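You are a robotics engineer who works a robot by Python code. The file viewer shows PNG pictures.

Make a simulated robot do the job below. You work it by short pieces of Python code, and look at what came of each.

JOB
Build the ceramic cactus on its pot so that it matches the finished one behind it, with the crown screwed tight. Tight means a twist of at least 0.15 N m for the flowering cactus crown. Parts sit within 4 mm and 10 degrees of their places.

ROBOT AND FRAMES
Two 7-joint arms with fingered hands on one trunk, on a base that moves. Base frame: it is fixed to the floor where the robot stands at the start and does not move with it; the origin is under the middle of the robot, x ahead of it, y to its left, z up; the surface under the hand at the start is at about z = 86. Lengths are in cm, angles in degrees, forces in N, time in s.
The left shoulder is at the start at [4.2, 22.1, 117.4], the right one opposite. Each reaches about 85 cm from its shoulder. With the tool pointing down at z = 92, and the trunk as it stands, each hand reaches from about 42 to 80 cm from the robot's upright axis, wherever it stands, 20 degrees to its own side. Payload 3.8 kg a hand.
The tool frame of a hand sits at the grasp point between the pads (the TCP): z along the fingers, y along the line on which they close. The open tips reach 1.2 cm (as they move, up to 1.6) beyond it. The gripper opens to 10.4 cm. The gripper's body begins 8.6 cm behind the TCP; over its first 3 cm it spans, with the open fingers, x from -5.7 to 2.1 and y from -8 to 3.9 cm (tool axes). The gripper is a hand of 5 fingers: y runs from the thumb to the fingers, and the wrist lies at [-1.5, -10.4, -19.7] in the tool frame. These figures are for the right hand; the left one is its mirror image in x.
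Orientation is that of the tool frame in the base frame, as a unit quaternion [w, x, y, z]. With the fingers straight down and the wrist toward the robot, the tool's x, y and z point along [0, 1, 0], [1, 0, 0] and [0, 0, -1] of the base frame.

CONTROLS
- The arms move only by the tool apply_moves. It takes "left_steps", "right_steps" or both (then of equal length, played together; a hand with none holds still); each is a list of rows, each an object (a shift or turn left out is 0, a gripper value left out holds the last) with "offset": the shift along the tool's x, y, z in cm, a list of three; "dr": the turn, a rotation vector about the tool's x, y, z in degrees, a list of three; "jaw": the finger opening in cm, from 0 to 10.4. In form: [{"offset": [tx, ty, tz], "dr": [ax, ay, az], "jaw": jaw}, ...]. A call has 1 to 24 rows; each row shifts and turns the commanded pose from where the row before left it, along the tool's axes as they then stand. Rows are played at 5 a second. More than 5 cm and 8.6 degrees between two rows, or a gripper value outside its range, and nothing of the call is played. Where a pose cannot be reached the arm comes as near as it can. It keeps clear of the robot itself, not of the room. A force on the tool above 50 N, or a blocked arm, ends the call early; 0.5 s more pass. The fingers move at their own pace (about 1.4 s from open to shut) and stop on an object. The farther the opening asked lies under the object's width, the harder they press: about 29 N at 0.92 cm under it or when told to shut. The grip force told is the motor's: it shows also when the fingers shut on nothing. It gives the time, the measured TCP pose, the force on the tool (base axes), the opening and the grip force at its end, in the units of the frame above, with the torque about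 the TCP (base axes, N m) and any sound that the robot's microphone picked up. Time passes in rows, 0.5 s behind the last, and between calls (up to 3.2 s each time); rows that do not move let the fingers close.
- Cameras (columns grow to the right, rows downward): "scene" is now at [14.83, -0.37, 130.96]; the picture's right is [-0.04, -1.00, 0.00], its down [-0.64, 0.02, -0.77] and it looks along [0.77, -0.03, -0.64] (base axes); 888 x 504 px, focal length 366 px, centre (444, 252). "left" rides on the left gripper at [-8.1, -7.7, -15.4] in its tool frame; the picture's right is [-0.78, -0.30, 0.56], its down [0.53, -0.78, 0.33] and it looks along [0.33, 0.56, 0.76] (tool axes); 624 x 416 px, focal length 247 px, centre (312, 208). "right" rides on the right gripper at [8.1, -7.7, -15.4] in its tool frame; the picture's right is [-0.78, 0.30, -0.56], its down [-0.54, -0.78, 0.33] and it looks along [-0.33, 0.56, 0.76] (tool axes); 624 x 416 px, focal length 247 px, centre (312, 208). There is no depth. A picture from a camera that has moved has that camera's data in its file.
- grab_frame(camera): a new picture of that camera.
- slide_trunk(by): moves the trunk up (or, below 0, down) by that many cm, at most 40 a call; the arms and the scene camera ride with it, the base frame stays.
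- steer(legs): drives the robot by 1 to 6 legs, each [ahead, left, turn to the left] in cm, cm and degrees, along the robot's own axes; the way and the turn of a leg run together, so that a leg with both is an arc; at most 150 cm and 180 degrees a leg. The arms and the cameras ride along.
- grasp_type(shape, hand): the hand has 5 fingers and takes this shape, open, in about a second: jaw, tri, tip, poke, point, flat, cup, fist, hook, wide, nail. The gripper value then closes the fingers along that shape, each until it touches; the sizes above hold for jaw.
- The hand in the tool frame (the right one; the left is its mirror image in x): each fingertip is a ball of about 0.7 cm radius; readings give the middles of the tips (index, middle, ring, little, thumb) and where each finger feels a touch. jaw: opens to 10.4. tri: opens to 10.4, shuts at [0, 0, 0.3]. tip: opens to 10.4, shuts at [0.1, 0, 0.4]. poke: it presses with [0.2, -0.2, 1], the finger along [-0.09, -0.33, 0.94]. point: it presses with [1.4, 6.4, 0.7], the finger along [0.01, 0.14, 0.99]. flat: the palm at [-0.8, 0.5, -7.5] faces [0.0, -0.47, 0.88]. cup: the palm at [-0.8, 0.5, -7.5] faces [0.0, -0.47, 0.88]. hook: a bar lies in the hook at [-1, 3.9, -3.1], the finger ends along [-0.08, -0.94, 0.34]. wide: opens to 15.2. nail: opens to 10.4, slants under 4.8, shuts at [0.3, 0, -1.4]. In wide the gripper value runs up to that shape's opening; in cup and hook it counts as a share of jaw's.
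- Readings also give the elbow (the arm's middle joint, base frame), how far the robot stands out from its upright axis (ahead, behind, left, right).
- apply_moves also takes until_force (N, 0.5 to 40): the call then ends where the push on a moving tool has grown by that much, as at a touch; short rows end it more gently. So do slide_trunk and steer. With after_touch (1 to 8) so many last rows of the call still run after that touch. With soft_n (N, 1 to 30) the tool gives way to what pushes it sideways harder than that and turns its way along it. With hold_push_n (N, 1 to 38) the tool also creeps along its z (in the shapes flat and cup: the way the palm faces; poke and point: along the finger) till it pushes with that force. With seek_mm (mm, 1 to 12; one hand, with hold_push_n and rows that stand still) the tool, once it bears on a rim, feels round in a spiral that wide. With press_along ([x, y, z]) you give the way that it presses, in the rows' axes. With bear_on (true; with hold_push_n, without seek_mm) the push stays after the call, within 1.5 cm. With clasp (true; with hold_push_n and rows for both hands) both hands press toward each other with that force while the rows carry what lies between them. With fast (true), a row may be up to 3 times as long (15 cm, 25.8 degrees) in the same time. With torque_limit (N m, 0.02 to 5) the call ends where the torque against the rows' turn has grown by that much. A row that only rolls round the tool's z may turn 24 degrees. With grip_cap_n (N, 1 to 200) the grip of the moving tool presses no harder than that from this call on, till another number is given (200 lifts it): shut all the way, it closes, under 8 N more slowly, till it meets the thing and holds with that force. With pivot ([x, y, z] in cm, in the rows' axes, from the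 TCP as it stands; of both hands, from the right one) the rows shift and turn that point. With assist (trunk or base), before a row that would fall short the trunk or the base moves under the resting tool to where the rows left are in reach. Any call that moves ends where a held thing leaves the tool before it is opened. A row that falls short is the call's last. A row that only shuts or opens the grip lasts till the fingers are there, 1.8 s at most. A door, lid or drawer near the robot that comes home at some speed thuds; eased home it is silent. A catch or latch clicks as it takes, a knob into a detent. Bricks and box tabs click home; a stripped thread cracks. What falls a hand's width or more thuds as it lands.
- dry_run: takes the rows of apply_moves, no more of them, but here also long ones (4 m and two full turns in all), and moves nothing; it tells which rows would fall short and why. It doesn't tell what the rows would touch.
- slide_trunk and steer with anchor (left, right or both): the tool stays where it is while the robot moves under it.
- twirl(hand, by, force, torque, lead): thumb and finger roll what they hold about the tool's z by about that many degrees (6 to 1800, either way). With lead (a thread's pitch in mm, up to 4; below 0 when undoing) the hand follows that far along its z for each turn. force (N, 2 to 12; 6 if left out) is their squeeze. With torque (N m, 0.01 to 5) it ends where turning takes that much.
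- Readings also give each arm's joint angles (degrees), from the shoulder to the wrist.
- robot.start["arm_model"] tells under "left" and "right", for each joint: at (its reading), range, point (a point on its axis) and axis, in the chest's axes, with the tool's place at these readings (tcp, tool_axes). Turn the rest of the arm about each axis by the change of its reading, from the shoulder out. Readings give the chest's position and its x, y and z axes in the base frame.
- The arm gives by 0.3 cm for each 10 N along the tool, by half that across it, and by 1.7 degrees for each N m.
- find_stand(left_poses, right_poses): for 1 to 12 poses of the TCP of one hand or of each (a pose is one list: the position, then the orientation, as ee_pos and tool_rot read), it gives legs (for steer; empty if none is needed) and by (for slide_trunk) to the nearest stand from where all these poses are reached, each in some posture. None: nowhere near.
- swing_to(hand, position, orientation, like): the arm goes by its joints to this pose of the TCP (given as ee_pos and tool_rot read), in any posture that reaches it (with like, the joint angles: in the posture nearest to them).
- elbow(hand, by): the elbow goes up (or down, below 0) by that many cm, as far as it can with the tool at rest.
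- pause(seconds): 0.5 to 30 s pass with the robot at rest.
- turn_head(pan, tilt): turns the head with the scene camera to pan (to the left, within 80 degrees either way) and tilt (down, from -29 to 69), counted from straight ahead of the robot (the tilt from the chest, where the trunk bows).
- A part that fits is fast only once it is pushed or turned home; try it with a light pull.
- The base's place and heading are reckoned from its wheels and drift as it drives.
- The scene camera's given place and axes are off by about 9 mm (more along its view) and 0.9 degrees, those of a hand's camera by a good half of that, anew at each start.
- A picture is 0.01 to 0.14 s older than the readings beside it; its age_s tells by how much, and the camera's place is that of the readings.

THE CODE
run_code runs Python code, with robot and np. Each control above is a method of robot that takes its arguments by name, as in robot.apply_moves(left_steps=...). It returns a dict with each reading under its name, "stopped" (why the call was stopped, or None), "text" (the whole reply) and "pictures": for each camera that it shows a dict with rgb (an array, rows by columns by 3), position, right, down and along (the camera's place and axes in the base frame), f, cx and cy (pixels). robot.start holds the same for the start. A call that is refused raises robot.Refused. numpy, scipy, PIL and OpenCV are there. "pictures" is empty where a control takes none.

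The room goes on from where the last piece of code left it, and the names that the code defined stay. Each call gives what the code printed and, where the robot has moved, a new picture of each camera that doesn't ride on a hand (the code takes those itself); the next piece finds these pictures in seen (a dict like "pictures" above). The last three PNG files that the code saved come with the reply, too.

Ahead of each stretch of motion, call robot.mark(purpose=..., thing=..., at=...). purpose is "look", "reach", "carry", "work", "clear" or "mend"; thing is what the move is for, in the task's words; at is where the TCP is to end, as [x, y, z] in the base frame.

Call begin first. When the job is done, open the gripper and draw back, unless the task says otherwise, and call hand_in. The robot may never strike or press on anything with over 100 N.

Request:
begin()

```text
The code runs in /workdir/runs/start0.
t: 0.0
left_ee_pos: [51.58, 7.2, 111.44]
left_tool_rot: [0.001, 0.707, 0.707, -0.001]
left_force: [-0.2, -0.7, -0.2]
left_torque: [0.0, 0.02, 0.0]
left_width: 10.35
left_grasp_force: 0.1
left_shape: jaw
left_fingertips: [[-0.55, 5.8, 0.26], [1.05, 5.9, 0.38], [2.81, 5.99, -0.01], [4.28, 5.76, -1.93], [0.03, -5.92, 0.22]]
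left_joint angles: [81.9, 28.0, -49.9, 107.7, 48.8, -108.8, 56.2]
left_elbow: [30.46, 33.63, 112.5]
right_ee_pos: [43.24, -41.05, 114.89]
right_tool_rot: [-0.001, 0.707, 0.707, 0.0]
right_force: [-0.4, 0.4, 0.9]
right_torque: [-0.02, 0.0, -0.01]
right_width: 10.36
right_grasp_force: 0.1
right_shape: jaw
right_fingertips: [[0.62, 5.77, 0.27], [-1.05, 5.82, 0.41], [-2.74, 5.95, -0.05], [-4.29, 5.69, -1.95], [-0.03, -5.88, 0.17]]
right_joint angles: [36.0, 69.4, 13.5, 113.5, 73.1, -102.9, 17.7]
right_elbow: [11.6, -49.95, 110.53]
trunk travel left (down, up): [-25.0, 20.6]
robot x, y, heading: [-0.0, 0.01, -0.2]
stands out: [59.1, 31.6, 41.2, 56.8]
chest position: [0.28, -0.02, 117.84]
chest axes: [[0.9936, 0.0, -0.113], [0.0, 1.0, 0.0001], [0.113, -0.0001, 0.9936]]
head pan, tilt: [-2.1, 33.5]
at 0 s; pictures: scene
```

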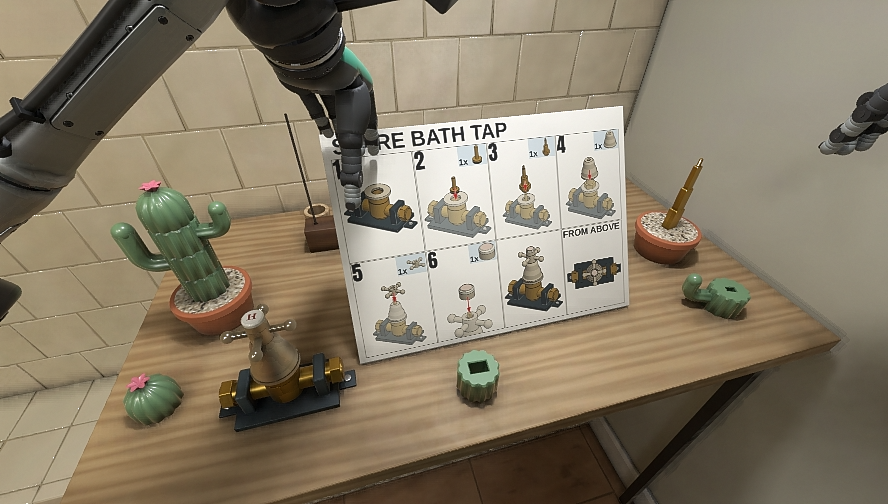

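```python
from PIL import Image
import numpy as np, json
print(robot.start.keys())
p=robot.start['pictures']['scene']
print({k:v for k,v in p.items() if k!='rgb'})
def save(rgb,name,scale=1,box=None):
    im=Image.fromarray(np.asarray(rgb).astype(np.uint8))
    if box: im=im.crop(box)
    if scale!=1: im=im.resize((int(im.width*scale),int(im.height*scale)),Image.LANCZOS)
    im.save(name)
S0=p
save(p['rgb'],'s0.png',2)
r=robot.grab_frame(camera='left'); print(r.keys()); L0=r['pictures']['left']
r=robot.grab_frame(camera='right'); R0=r['pictures']['right']
save(L0['rgb'],'l0.png',2); save(R0['rgb'],'r0.png',2)
print(robot.start['arm_model'])
```

```text
dict_keys(['stopped', 'text', 't', 'left_ee_pos', 'left_tool_rot', 'left_force', 'left_torque', 'left_width', 'left_grasp_force', 'left_shape', 'left_fingertips', 'left_joint angles', 'left_elbow', 'right_ee_pos', 'right_tool_rot', 'right_force', 'right_torque', 'right_width', 'right_grasp_force', 'right_shape', 'right_fingertips', 'right_joint angles', 'right_elbow', 'trunk travel left (down, up)', 'robot x, y, heading', 'stands out', 'chest position', 'chest axes', 'head pan, tilt', 'pictures', 'arm_model'])
{'position': array([ 14.83,  -0.37, 130.96]), 'right': array([-0.0358, -0.9993,  0.004 ]), 'down': array([-0.6417,  0.02  , -0.7667]), 'along': array([ 0.7661, -0.03  , -0.642 ]), 'f': 366.1, 'cx': 444.0, 'cy': 252.0, 'age_s': 0.097}
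dict_keys(['stopped', 'text', 'taken', 'pictures'])
{'left': {'at': [81.87, 28.03, -49.95, 107.72, 48.82, -108.82, 56.22], 'range': [[-66.0, 170.0], [-23.0, 147.0], [-147.0, 147.0], [2.0, 144.0], [-164.0, 164.0], [-115.0, 115.0], [-172.0, 172.0]], 'point': [[3.97, 15.22, 0.02], [3.97, 22.12, 0.02], [11.63, 26.24, -1.07], [30.81, 33.84, -1.89], [35.35, 26.3, 4.55], [38.92, 8.76, 17.85], [42.7, 8.76, 13.86]], 'axis': [[0.0, -1.0, 0.0001], [0.1413, 0.0001, 0.99], [-0.8738, -0.4699, 0.1247], [0.1912, -0.5681, -0.8005], [-0.1598, 0.7866, -0.5964], [-0.603, -0.5561, -0.5719], [-0.6882, 0.0001, 0.7255]], 'slides': [False, False, False, False, False, False, False], 'tcp': [51.52, 7.26, -0.57], 'tool_axes': [[0.0, 1.0, -0.0002], [0.9936, 0.0, 0.1131], [0.1131, -0.0002, -0.9936]]}, 'right': {'at': [36.05, 69.4, 13.52, 113.47, 73.09, -102.88, 17.74], 'range': [[-66.0, 170.0], [-23.0, 147.0], [-147.0, 147.0], [2.0, 144.0], [-164.0, 164.0], [-115.0, 115.0], [-172.0, 172.0]], 'point': [[3.97, -15.2, 0.02], [3.97, -22.1, 0.03], [5.78, -30.3, -2.47], [11.96, -49.68, -6.06], [18.76, -49.19, 2.45], [30.36, -42.56, 20.3], [34.15, -42.56, 16.31]], 'axis': [[0.0, -1.0, 0.0001], [-0.8084, 0.0, -0.5886], [0.2071, -0.9361, -0.2843], [-0.7247, -0.342, 0.5981], [0.5203, 0.2974, 0.8005], [0.2214, -0.9523, 0.2099], [0.688, 0.0, -0.7257]], 'slides': [False, False, False, False, False, False, False], 'tcp': [42.96, -41.06, 1.88], 'tool_axes': [[-0.0003, 1.0, -0.0003], [0.9936, 0.0003, 0.1128], [0.1128, -0.0003, -0.9936]]}}
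at 0 s; pictures: s0.png, l0.png, r0.png
```

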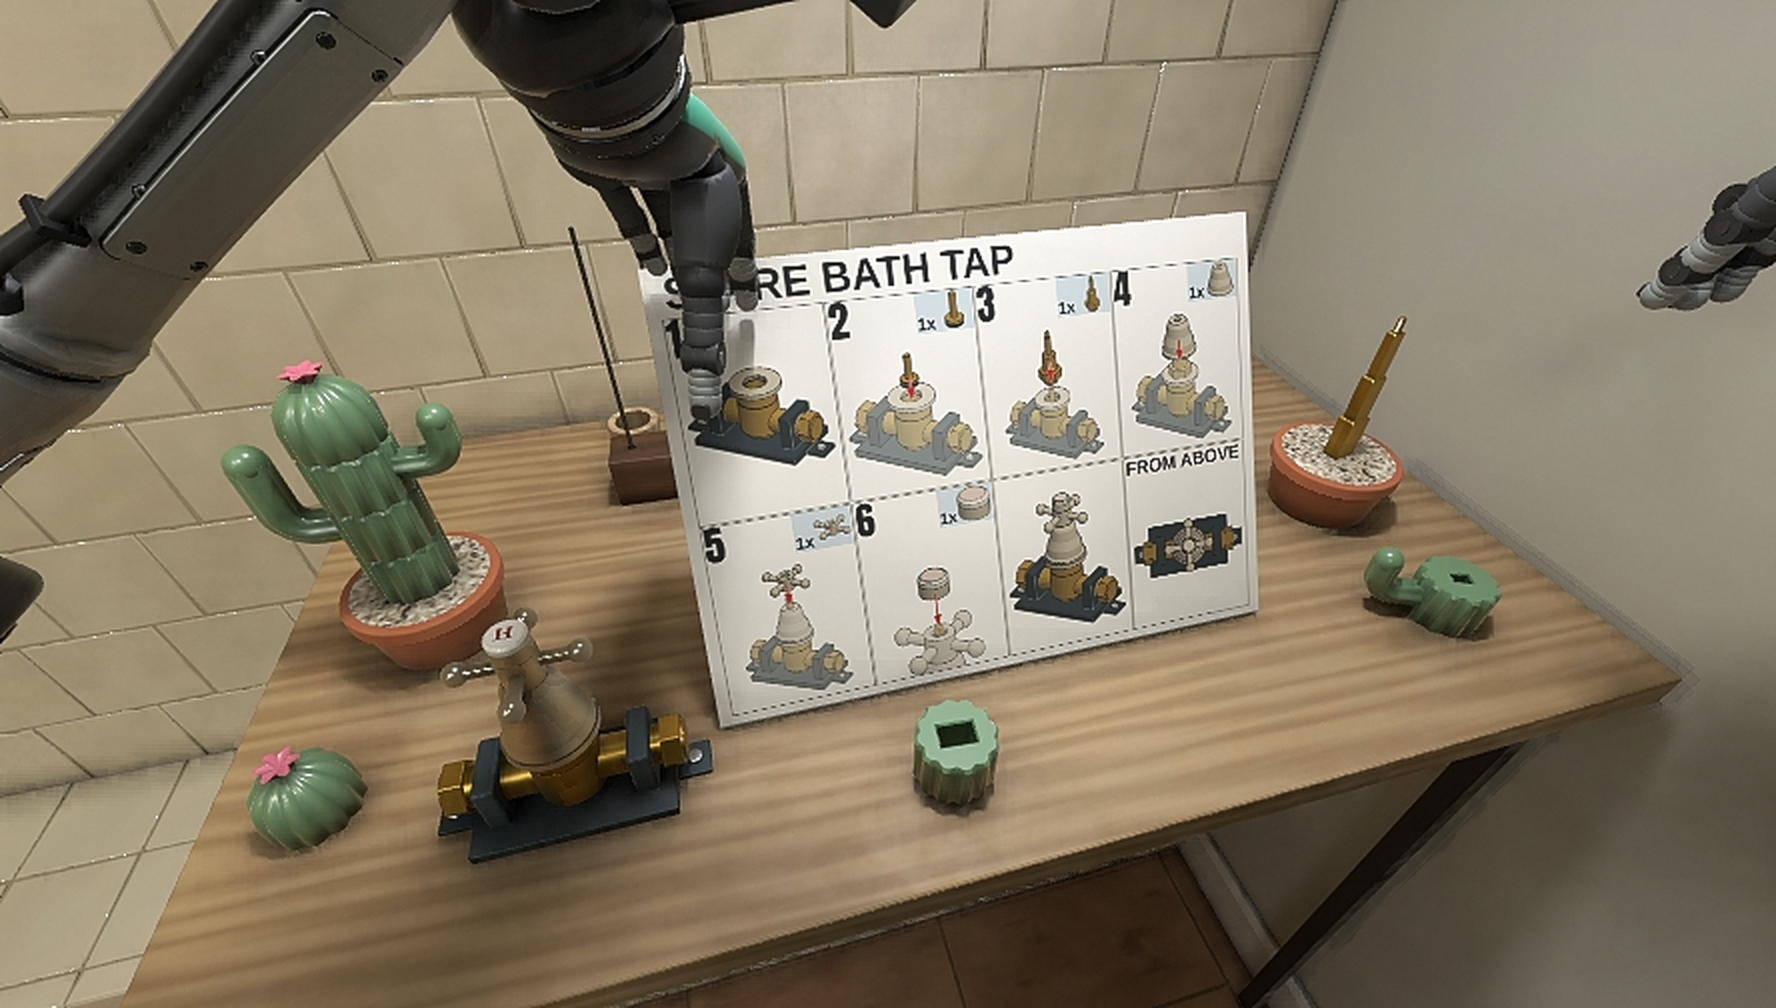

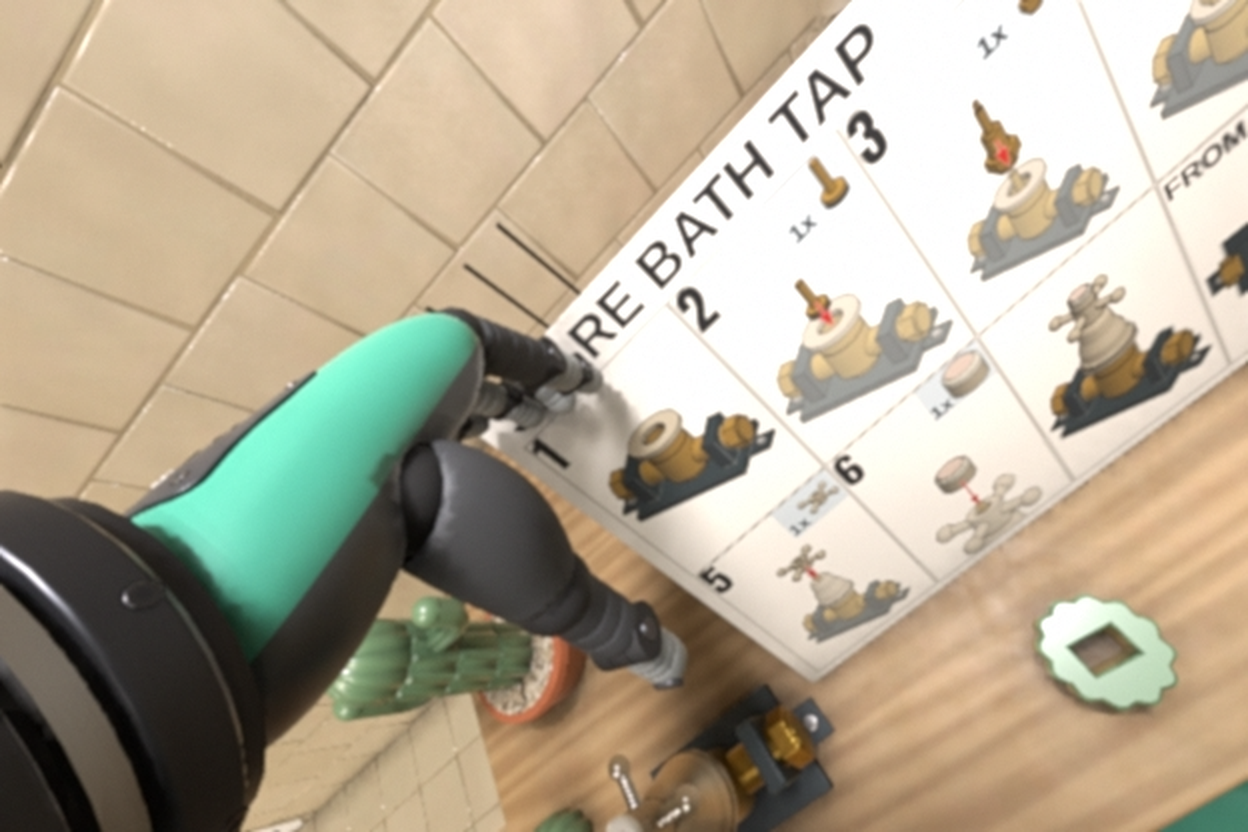

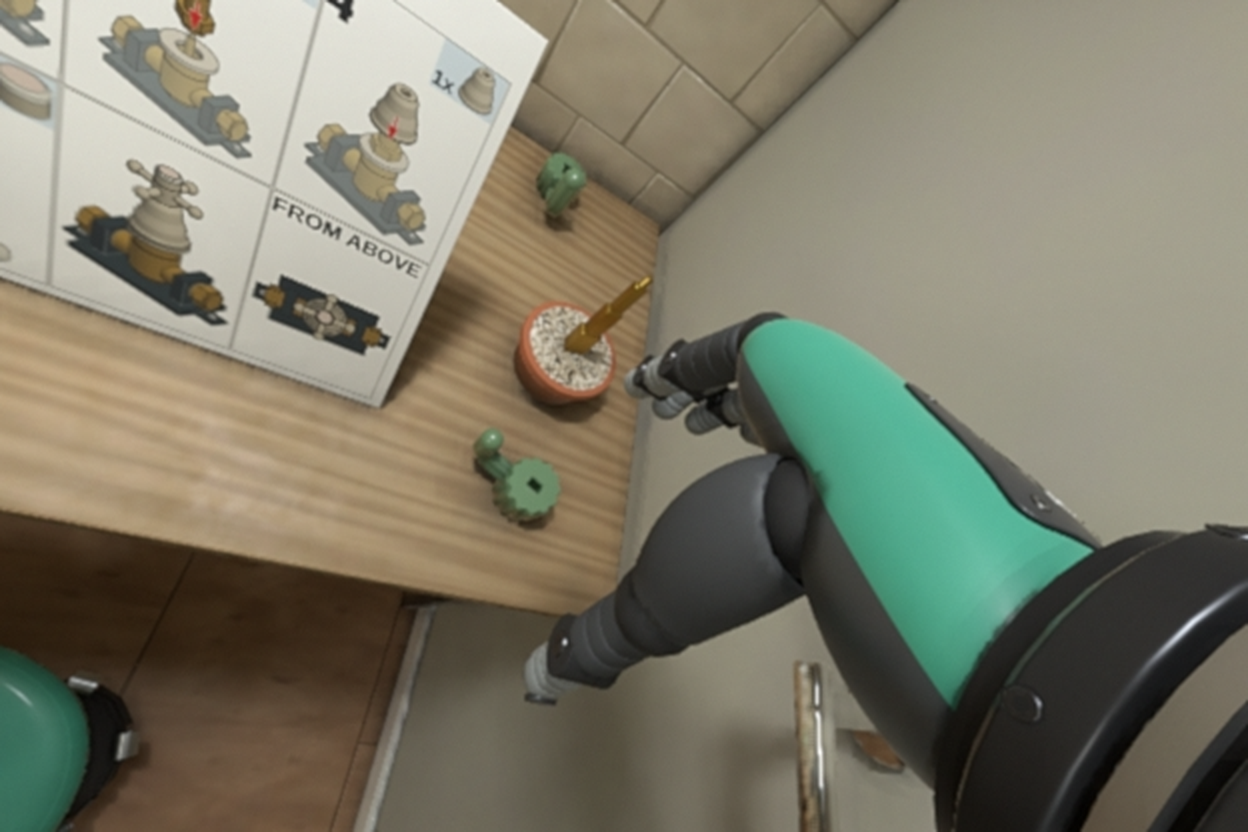

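```python
save(S0['rgb'],'a.png',6,(90,165,280,345))
save(S0['rgb'],'b.png',6,(620,140,790,340))
save(R0['rgb'],'c.png',5,(220,55,350,275))
for k in (L0,R0): print({a:b for a,b in k.items() if a!='rgb'})
```

```text
{'position': array([ 43.85,  -0.82, 126.76]), 'right': array([-0.2963, -0.7756, -0.5573]), 'down': array([-0.7769,  0.5351, -0.3317]), 'along': array([ 0.5555,  0.3347, -0.7611]), 'f': 247.3, 'cx': 312.0, 'cy': 208.0, 'age_s': 0.087}
{'position': array([ 35.63, -32.82, 130.12]), 'right': array([ 0.2961, -0.7762,  0.5567]), 'down': array([-0.7769, -0.5348, -0.3323]), 'along': array([ 0.5557, -0.3341, -0.7613]), 'f': 247.3, 'cx': 312.0, 'cy': 208.0, 'age_s': 0.108}
at 0 s; pictures: a.png, b.png, c.png
```

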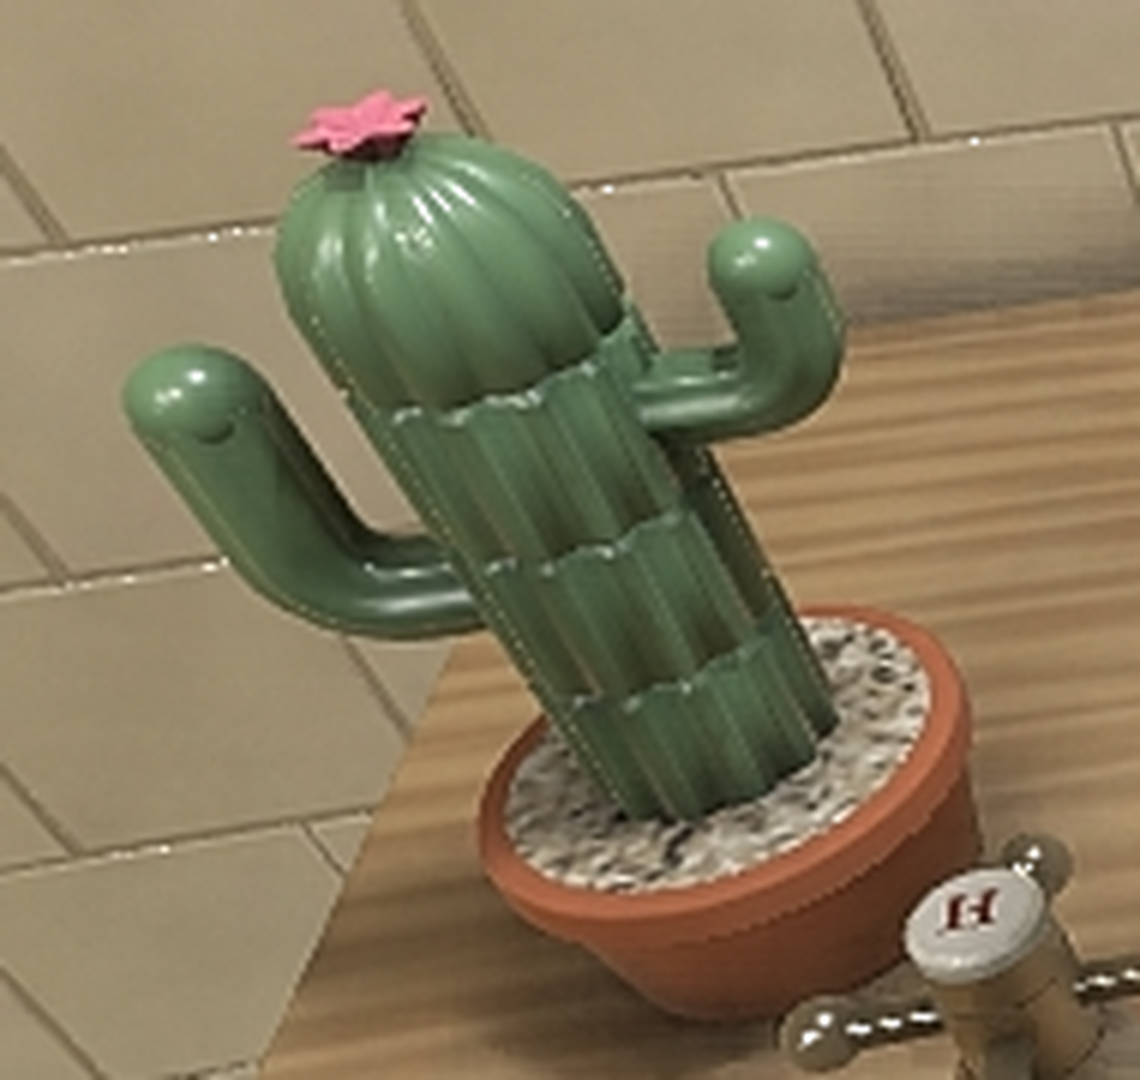

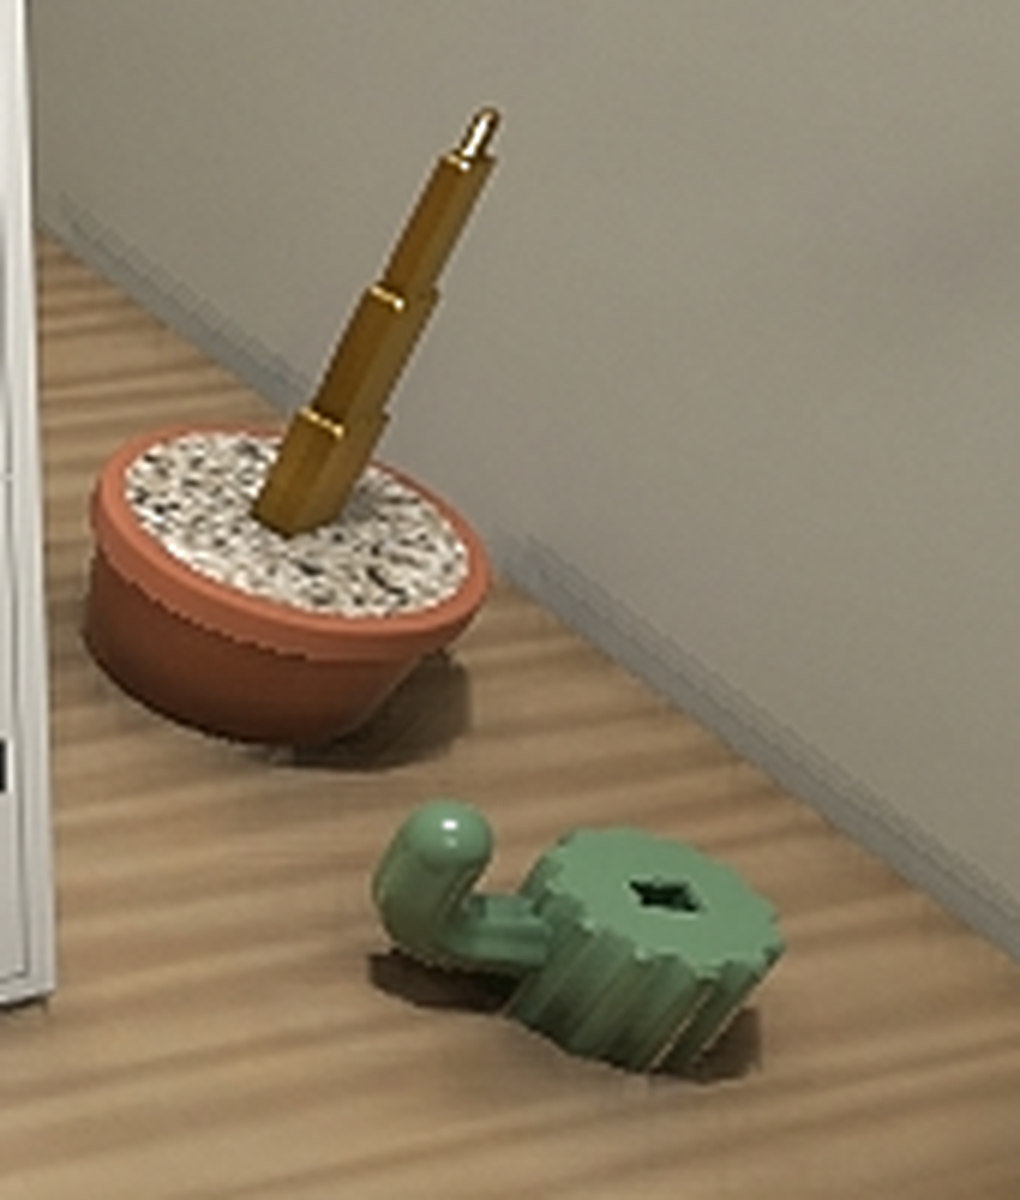

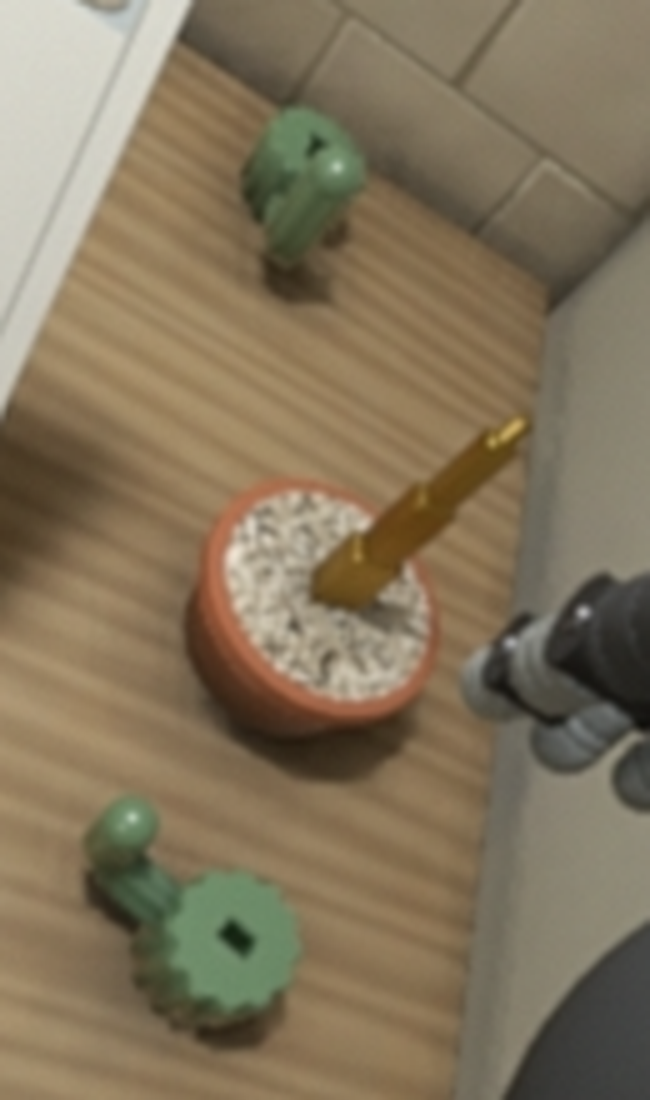

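```python
from scipy.spatial.transform import Rotation as Rot
np.set_printoptions(precision=2,suppress=True,linewidth=150)
def ray(c,u,v):
    d=np.array(c['along'])+np.array(c['right'])*(u-c['cx'])/c['f']+np.array(c['down'])*(v-c['cy'])/c['f']
    return np.array(c['position'],float),d/np.linalg.norm(d)
def onz(c,u,v,z):
    o,d=ray(c,u,v); return o+d*(z-o[2])/d[2]
def proj(c,P):
    P=np.atleast_2d(P)-np.array(c['position']); a=P@np.array(c['along'])
    return np.stack([c['cx']+c['f']*(P@np.array(c['right']))/a,c['cy']+c['f']*(P@np.array(c['down']))/a],-1)
def tri(*obs):
    A=np.zeros((3,3));b=np.zeros(3);rs=[]
    for c,u,v in obs:
        o,d=ray(c,u,v);M=np.eye(3)-np.outer(d,d);A+=M;b+=M@o;rs.append((o,M))
    P=np.linalg.solve(A,b)
    return P,[round(float(np.linalg.norm(M@(P-o))),2) for o,M in rs]
print('spindle tip',tri((S0,620+488/6,140+110/6),(R0,220+522/5,55+422/5)))
print('spindle base',tri((S0,620+298/6,140+512/6),(R0,220+343/5,55+587/5)))
print('small hole',tri((S0,620+664/6,140+896/6),(R0,220+237/5,55+937/5)))
print('small arm ball',tri((S0,620+445/6,140+843/6),(R0,220+128/5,55+825/5)))
print('sign br',tri((S0,1257/2,612/2),(R0,381/2,406/2)))
print('sign tr',tri((S0,1246/2,212/2),(R0,547/2,40/2)))
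print('sign bl',tri((S0,722/2,728/2),(L0,812/2,682/2)))
print('base hole',tri((S0,956/2,734/2),(L0,1105/2,650/2)))
print('table corner fr',onz(S0,1680/2,680/2,86),onz(R0,610/2,612/2,86))
print('table front',onz(S0,600/2,985/2,86),onz(S0,1000/2,868/2,86))
print('table left',onz(S0,125/2,1000/2,86),onz(S0,330/2,560/2,86))
print('table back r',onz(R0,660/2,230/2,86),onz(R0,512/2,128/2,86))
print('table back',onz(S0,470/2,440/2,86),onz(S0,600/2,422/2,86))
print('far part',onz(R0,220+315/5,55+145/5,89.5))
print('crown',onz(S0,305/2,805/2,88))
print('model pot',onz(S0,420/2,585/2,91))
print('model top',tri((S0,300/2,372/2),(L0,325/2,700/2)))
```

```text
spindle tip (array([ 64.73, -41.1 , 106.47]), [0.07, 0.07])
spindle base (array([ 65.6 , -41.62,  93.8 ]), [0.3, 0.3])
small hole (array([ 51.79, -44.27,  92.02]), [0.42, 0.42])
small arm ball (array([ 52.92, -39.07,  92.87]), [0.35, 0.35])
sign br (array([ 52.73, -30.65,  87.85]), [0.44, 0.44])
sign tr (array([ 66.28, -27.41, 113.69]), [0.14, 0.14])
sign bl (array([44.71, 10.46, 85.74]), [0.38, 0.38])
base hole (array([41.27, -5.47, 89.36]), [0.39, 0.39])
table corner fr [ 46.18 -60.87  86.  ] [ 47.26 -58.26  86.  ]
table front [28.88 14.37 86.  ] [34.25 -7.97 86.  ]
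table left [29.05 39.16 86.  ] [62.39 46.47 86.  ]
table back r [100.01 -46.85  86.  ] [ 95.47 -23.09  86.  ]
table back [80.46 41.59 86.  ] [83.52 28.72 86.  ]
far part [ 91.67 -31.28  89.5 ]
crown [38.57 34.25 88.  ]
model pot [54.17 33.1  91.  ]
model top (array([ 52.08,  30.9 , 109.76]), [0.49, 0.49])
at 0 s; pictures: none, as the robot has not moved
```

```python
LOG=[]
def keep(r,tag):
    LOG.append((tag,r)); return r
robot.mark(purpose='look',thing='pot and the wall beside it',at=[43.2,-41.0,114.9])
r=keep(robot.turn_head(pan=-40,tilt=28),'head1'); print(r['text'])
S1=robot.grab_frame(camera='scene')['pictures']['scene']
print({a:b for a,b in S1.items() if a!='rgb'})
save(S1['rgb'],'s1.png',2)
qd=[0,0.7071,0.7071,0]
for P in ([91.7,-31.3,89],[65,-41,111],[38.6,34.3,89],[41.3,-5.5,88]):
    print(P,robot.find_stand(right_poses=[P+qd])['text'])
```

```text
t: 1.4
left_ee_pos: [51.58, 7.2, 111.45]
left_tool_rot: [0.001, 0.707, 0.707, -0.001]
left_force: [-0.5, -0.4, -0.6]
left_torque: [-0.02, 0.01, -0.03]
left_width: 10.35
left_grasp_force: 0.1
left_shape: jaw
left_fingertips: [[-0.55, 5.8, 0.26], [1.05, 5.9, 0.38], [2.81, 5.99, -0.01], [4.28, 5.76, -1.93], [0.03, -5.92, 0.22]]
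left_joint angles: [81.9, 28.0, -49.9, 107.7, 48.8, -108.8, 56.2]
left_elbow: [30.74, 33.81, 112.5]
right_ee_pos: [43.23, -41.05, 114.89]
right_tool_rot: [-0.001, 0.707, 0.707, 0.0]
right_force: [-0.3, 1.2, 0.4]
right_torque: [-0.01, -0.02, 0.02]
right_width: 10.36
right_grasp_force: 0.1
right_shape: jaw
right_fingertips: [[0.62, 5.77, 0.27], [-1.05, 5.82, 0.41], [-2.74, 5.95, -0.05], [-4.29, 5.69, -1.95], [-0.03, -5.88, 0.17]]
right_joint angles: [36.0, 69.4, 13.5, 113.5, 73.1, -102.9, 17.7]
right_elbow: [11.6, -49.95, 110.53]
trunk travel left (down, up): [-25.0, 20.6]
robot x, y, heading: [-0.0, 0.01, -0.2]
stands out: [59.1, 31.6, 41.2, 56.8]
chest position: [0.27, -0.02, 117.84]
chest axes: [[0.9936, 0.0, -0.1129], [0.0, 1.0, 0.0001], [0.1129, -0.0001, 0.9936]]
head pan, tilt: [-39.9, 28.1]
{'position': array([ 12.85,  -6.59, 132.14]), 'right': array([-0.64, -0.77,  0.07]), 'down': array([-0.46,  0.3 , -0.84]), 'along': array([ 0.62, -0.57, -0.54]), 'f': 366.1, 'cx': 444.0, 'cy': 252.0, 'age_s': 0.106}
[91.7, -31.3, 89] legs: [[22.5, -7.5, 0.0], [0.0, 0.0, 15.0]]
by: 0.0
[65, -41, 111] legs: [[7.5, 0.0, 0.0]]
by: 0.0
[38.6, 34.3, 89] legs: [[0.0, 15.0, 0.0]]
by: 0.0
[41.3, -5.5, 88] legs: []
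by: 0.0
at 1 s; pictures: scene, s1.png
```

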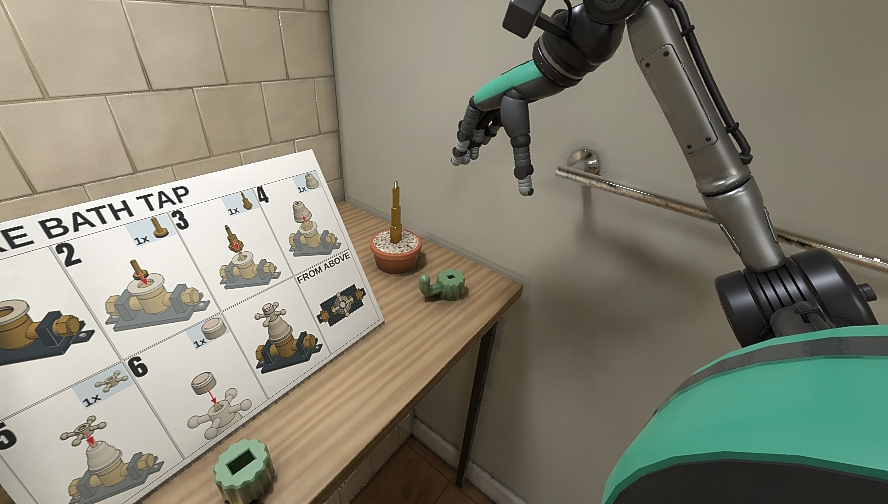

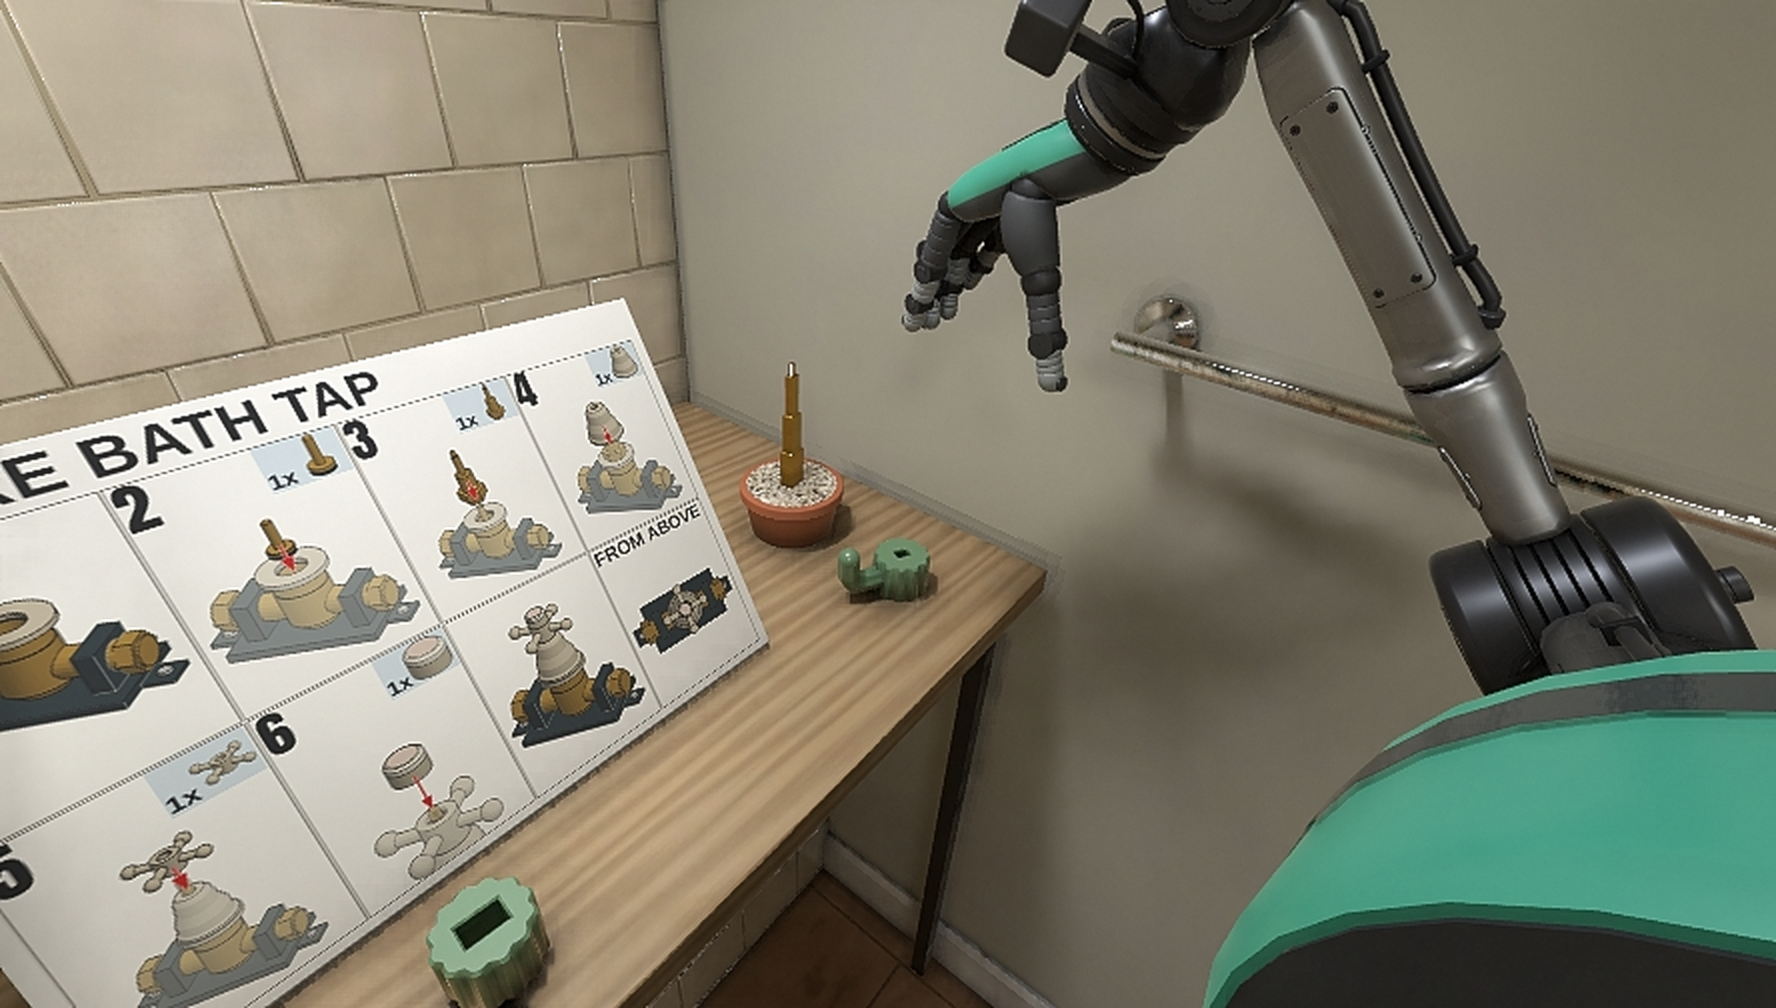

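```python
import cv2
print('rail end',tri((S1,1115/2,343/2),(R0,808/2,662/2)))
print('base thing',onz(R0,60/2,720/2,25),onz(R0,130/2,740/2,10))
def avg(cam,n=6):
    ps=[robot.grab_frame(camera=cam)['pictures'][cam] for i in range(n)]
    q=dict(ps[-1]); q['rgb']=np.mean([np.asarray(p['rgb'],float) for p in ps],0).round().astype(np.uint8); q['cam']=cam
    return q
S1=avg('scene');R0=avg('right');L0=avg('left'); S0['cam']='scene'
save(S1['rgb'],'a.png',8,(355,170,480,310))
save(S1['rgb'],'b.png',10,(200,425,290,504))
save(L0['rgb'],'c.png',5,(150,280,330,416))
```

```text
rail end (array([ 41.9 , -54.14, 113.33]), [0.51, 0.51])
base thing [ 18.59 -18.22  25.  ] [ 16.15 -25.71  10.  ]
at 1 s; pictures: a.png, b.png, c.png
```

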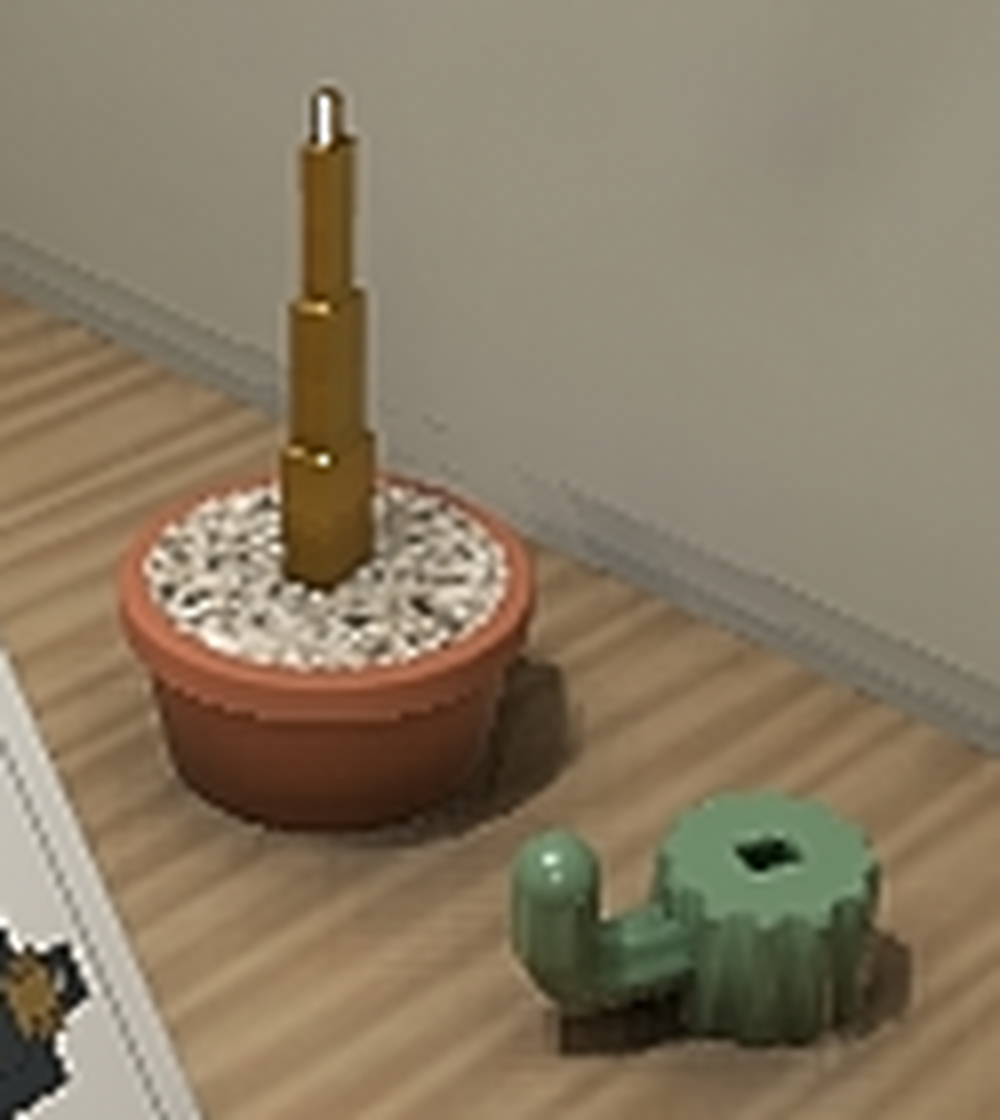

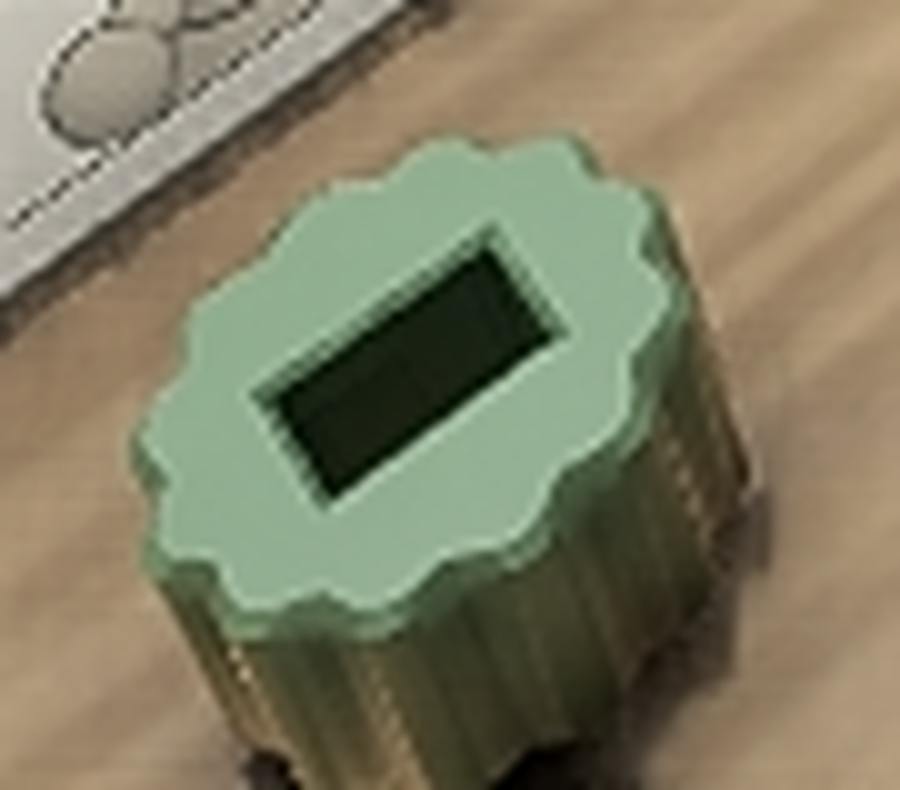

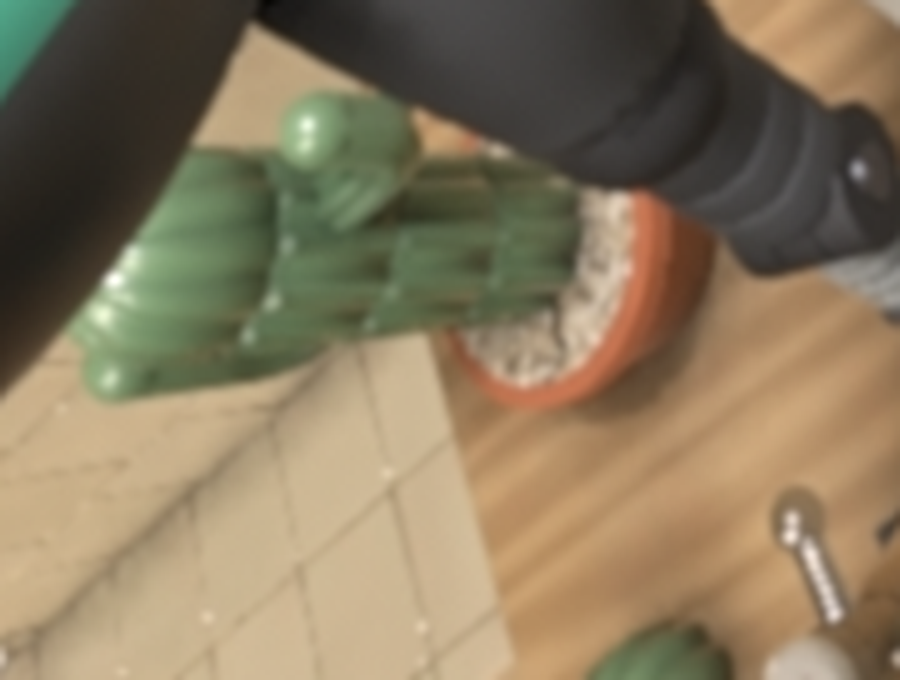

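```python
def Rq(q): return Rot.from_quat([q[1],q[2],q[3],q[0]]).as_matrix()
def qR(R):
    q=Rot.from_matrix(R).as_quat(); return [float(q[3]),float(q[0]),float(q[1]),float(q[2])]
def pose(r,h): return np.array(r[h+'_ee_pos'],float),Rq(r[h+'_tool_rot'])
def tips(r,h):
    p,R=pose(r,h); return p+np.array(r[h+'_fingertips'])@R.T
from PIL import ImageDraw
def view(c,box,scale,pts=(),lines=(),name=None,circ=()):
    im=Image.fromarray(np.asarray(c['rgb']).astype(np.uint8)).crop(box)
    im=im.resize((int(im.width*scale),int(im.height*scale)),Image.BICUBIC); d=ImageDraw.Draw(im)
    T=lambda u:((u[0]-box[0])*scale,(u[1]-box[1])*scale)
    for P in pts:
        x,y=T(proj(c,P)[0]); d.line([x-5,y,x+5,y],fill=(255,0,0)); d.line([x,y-5,x,y+5],fill=(255,0,0))
    for P,rad in circ:
        x,y=T(proj(c,P)[0]); rr=rad*c['f']/((np.array(P)-c['position'])@c['along'])*scale; d.ellipse([x-rr,y-rr,x+rr,y+rr],outline=(255,0,0))
    for Ls in lines:
        d.line([T(u) for u in proj(c,Ls)],fill=(0,0,255))
    if name: im.save(name)
    return im
def sheet(ims,name,cols=None):
    cols=cols or len(ims); w=max(i.width for i in ims);h=max(i.height for i in ims);rows=(len(ims)+cols-1)//cols
    o=Image.new('RGB',(w*cols,h*rows))
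    for k,i in enumerate(ims): o.paste(i,((k%cols)*w,(k//cols)*h))
    o.save(name)
st=robot.start
tr=tips(st,'right');tl=tips(st,'left')
sheet([view(S1,(440,110,550,210),7,circ=[(t,.7) for t in tr]),view(S0,(300,110,410,220),7,circ=[(t,.7) for t in tl])],'a.png')
sheet([view(R0,(250,160,380,360),5,circ=[(t,.7) for t in tr]),view(L0,(230,160,360,360),5,circ=[(t,.7) for t in tl])],'b.png')
```

```text
at 1 s; pictures: a.png, b.png
```

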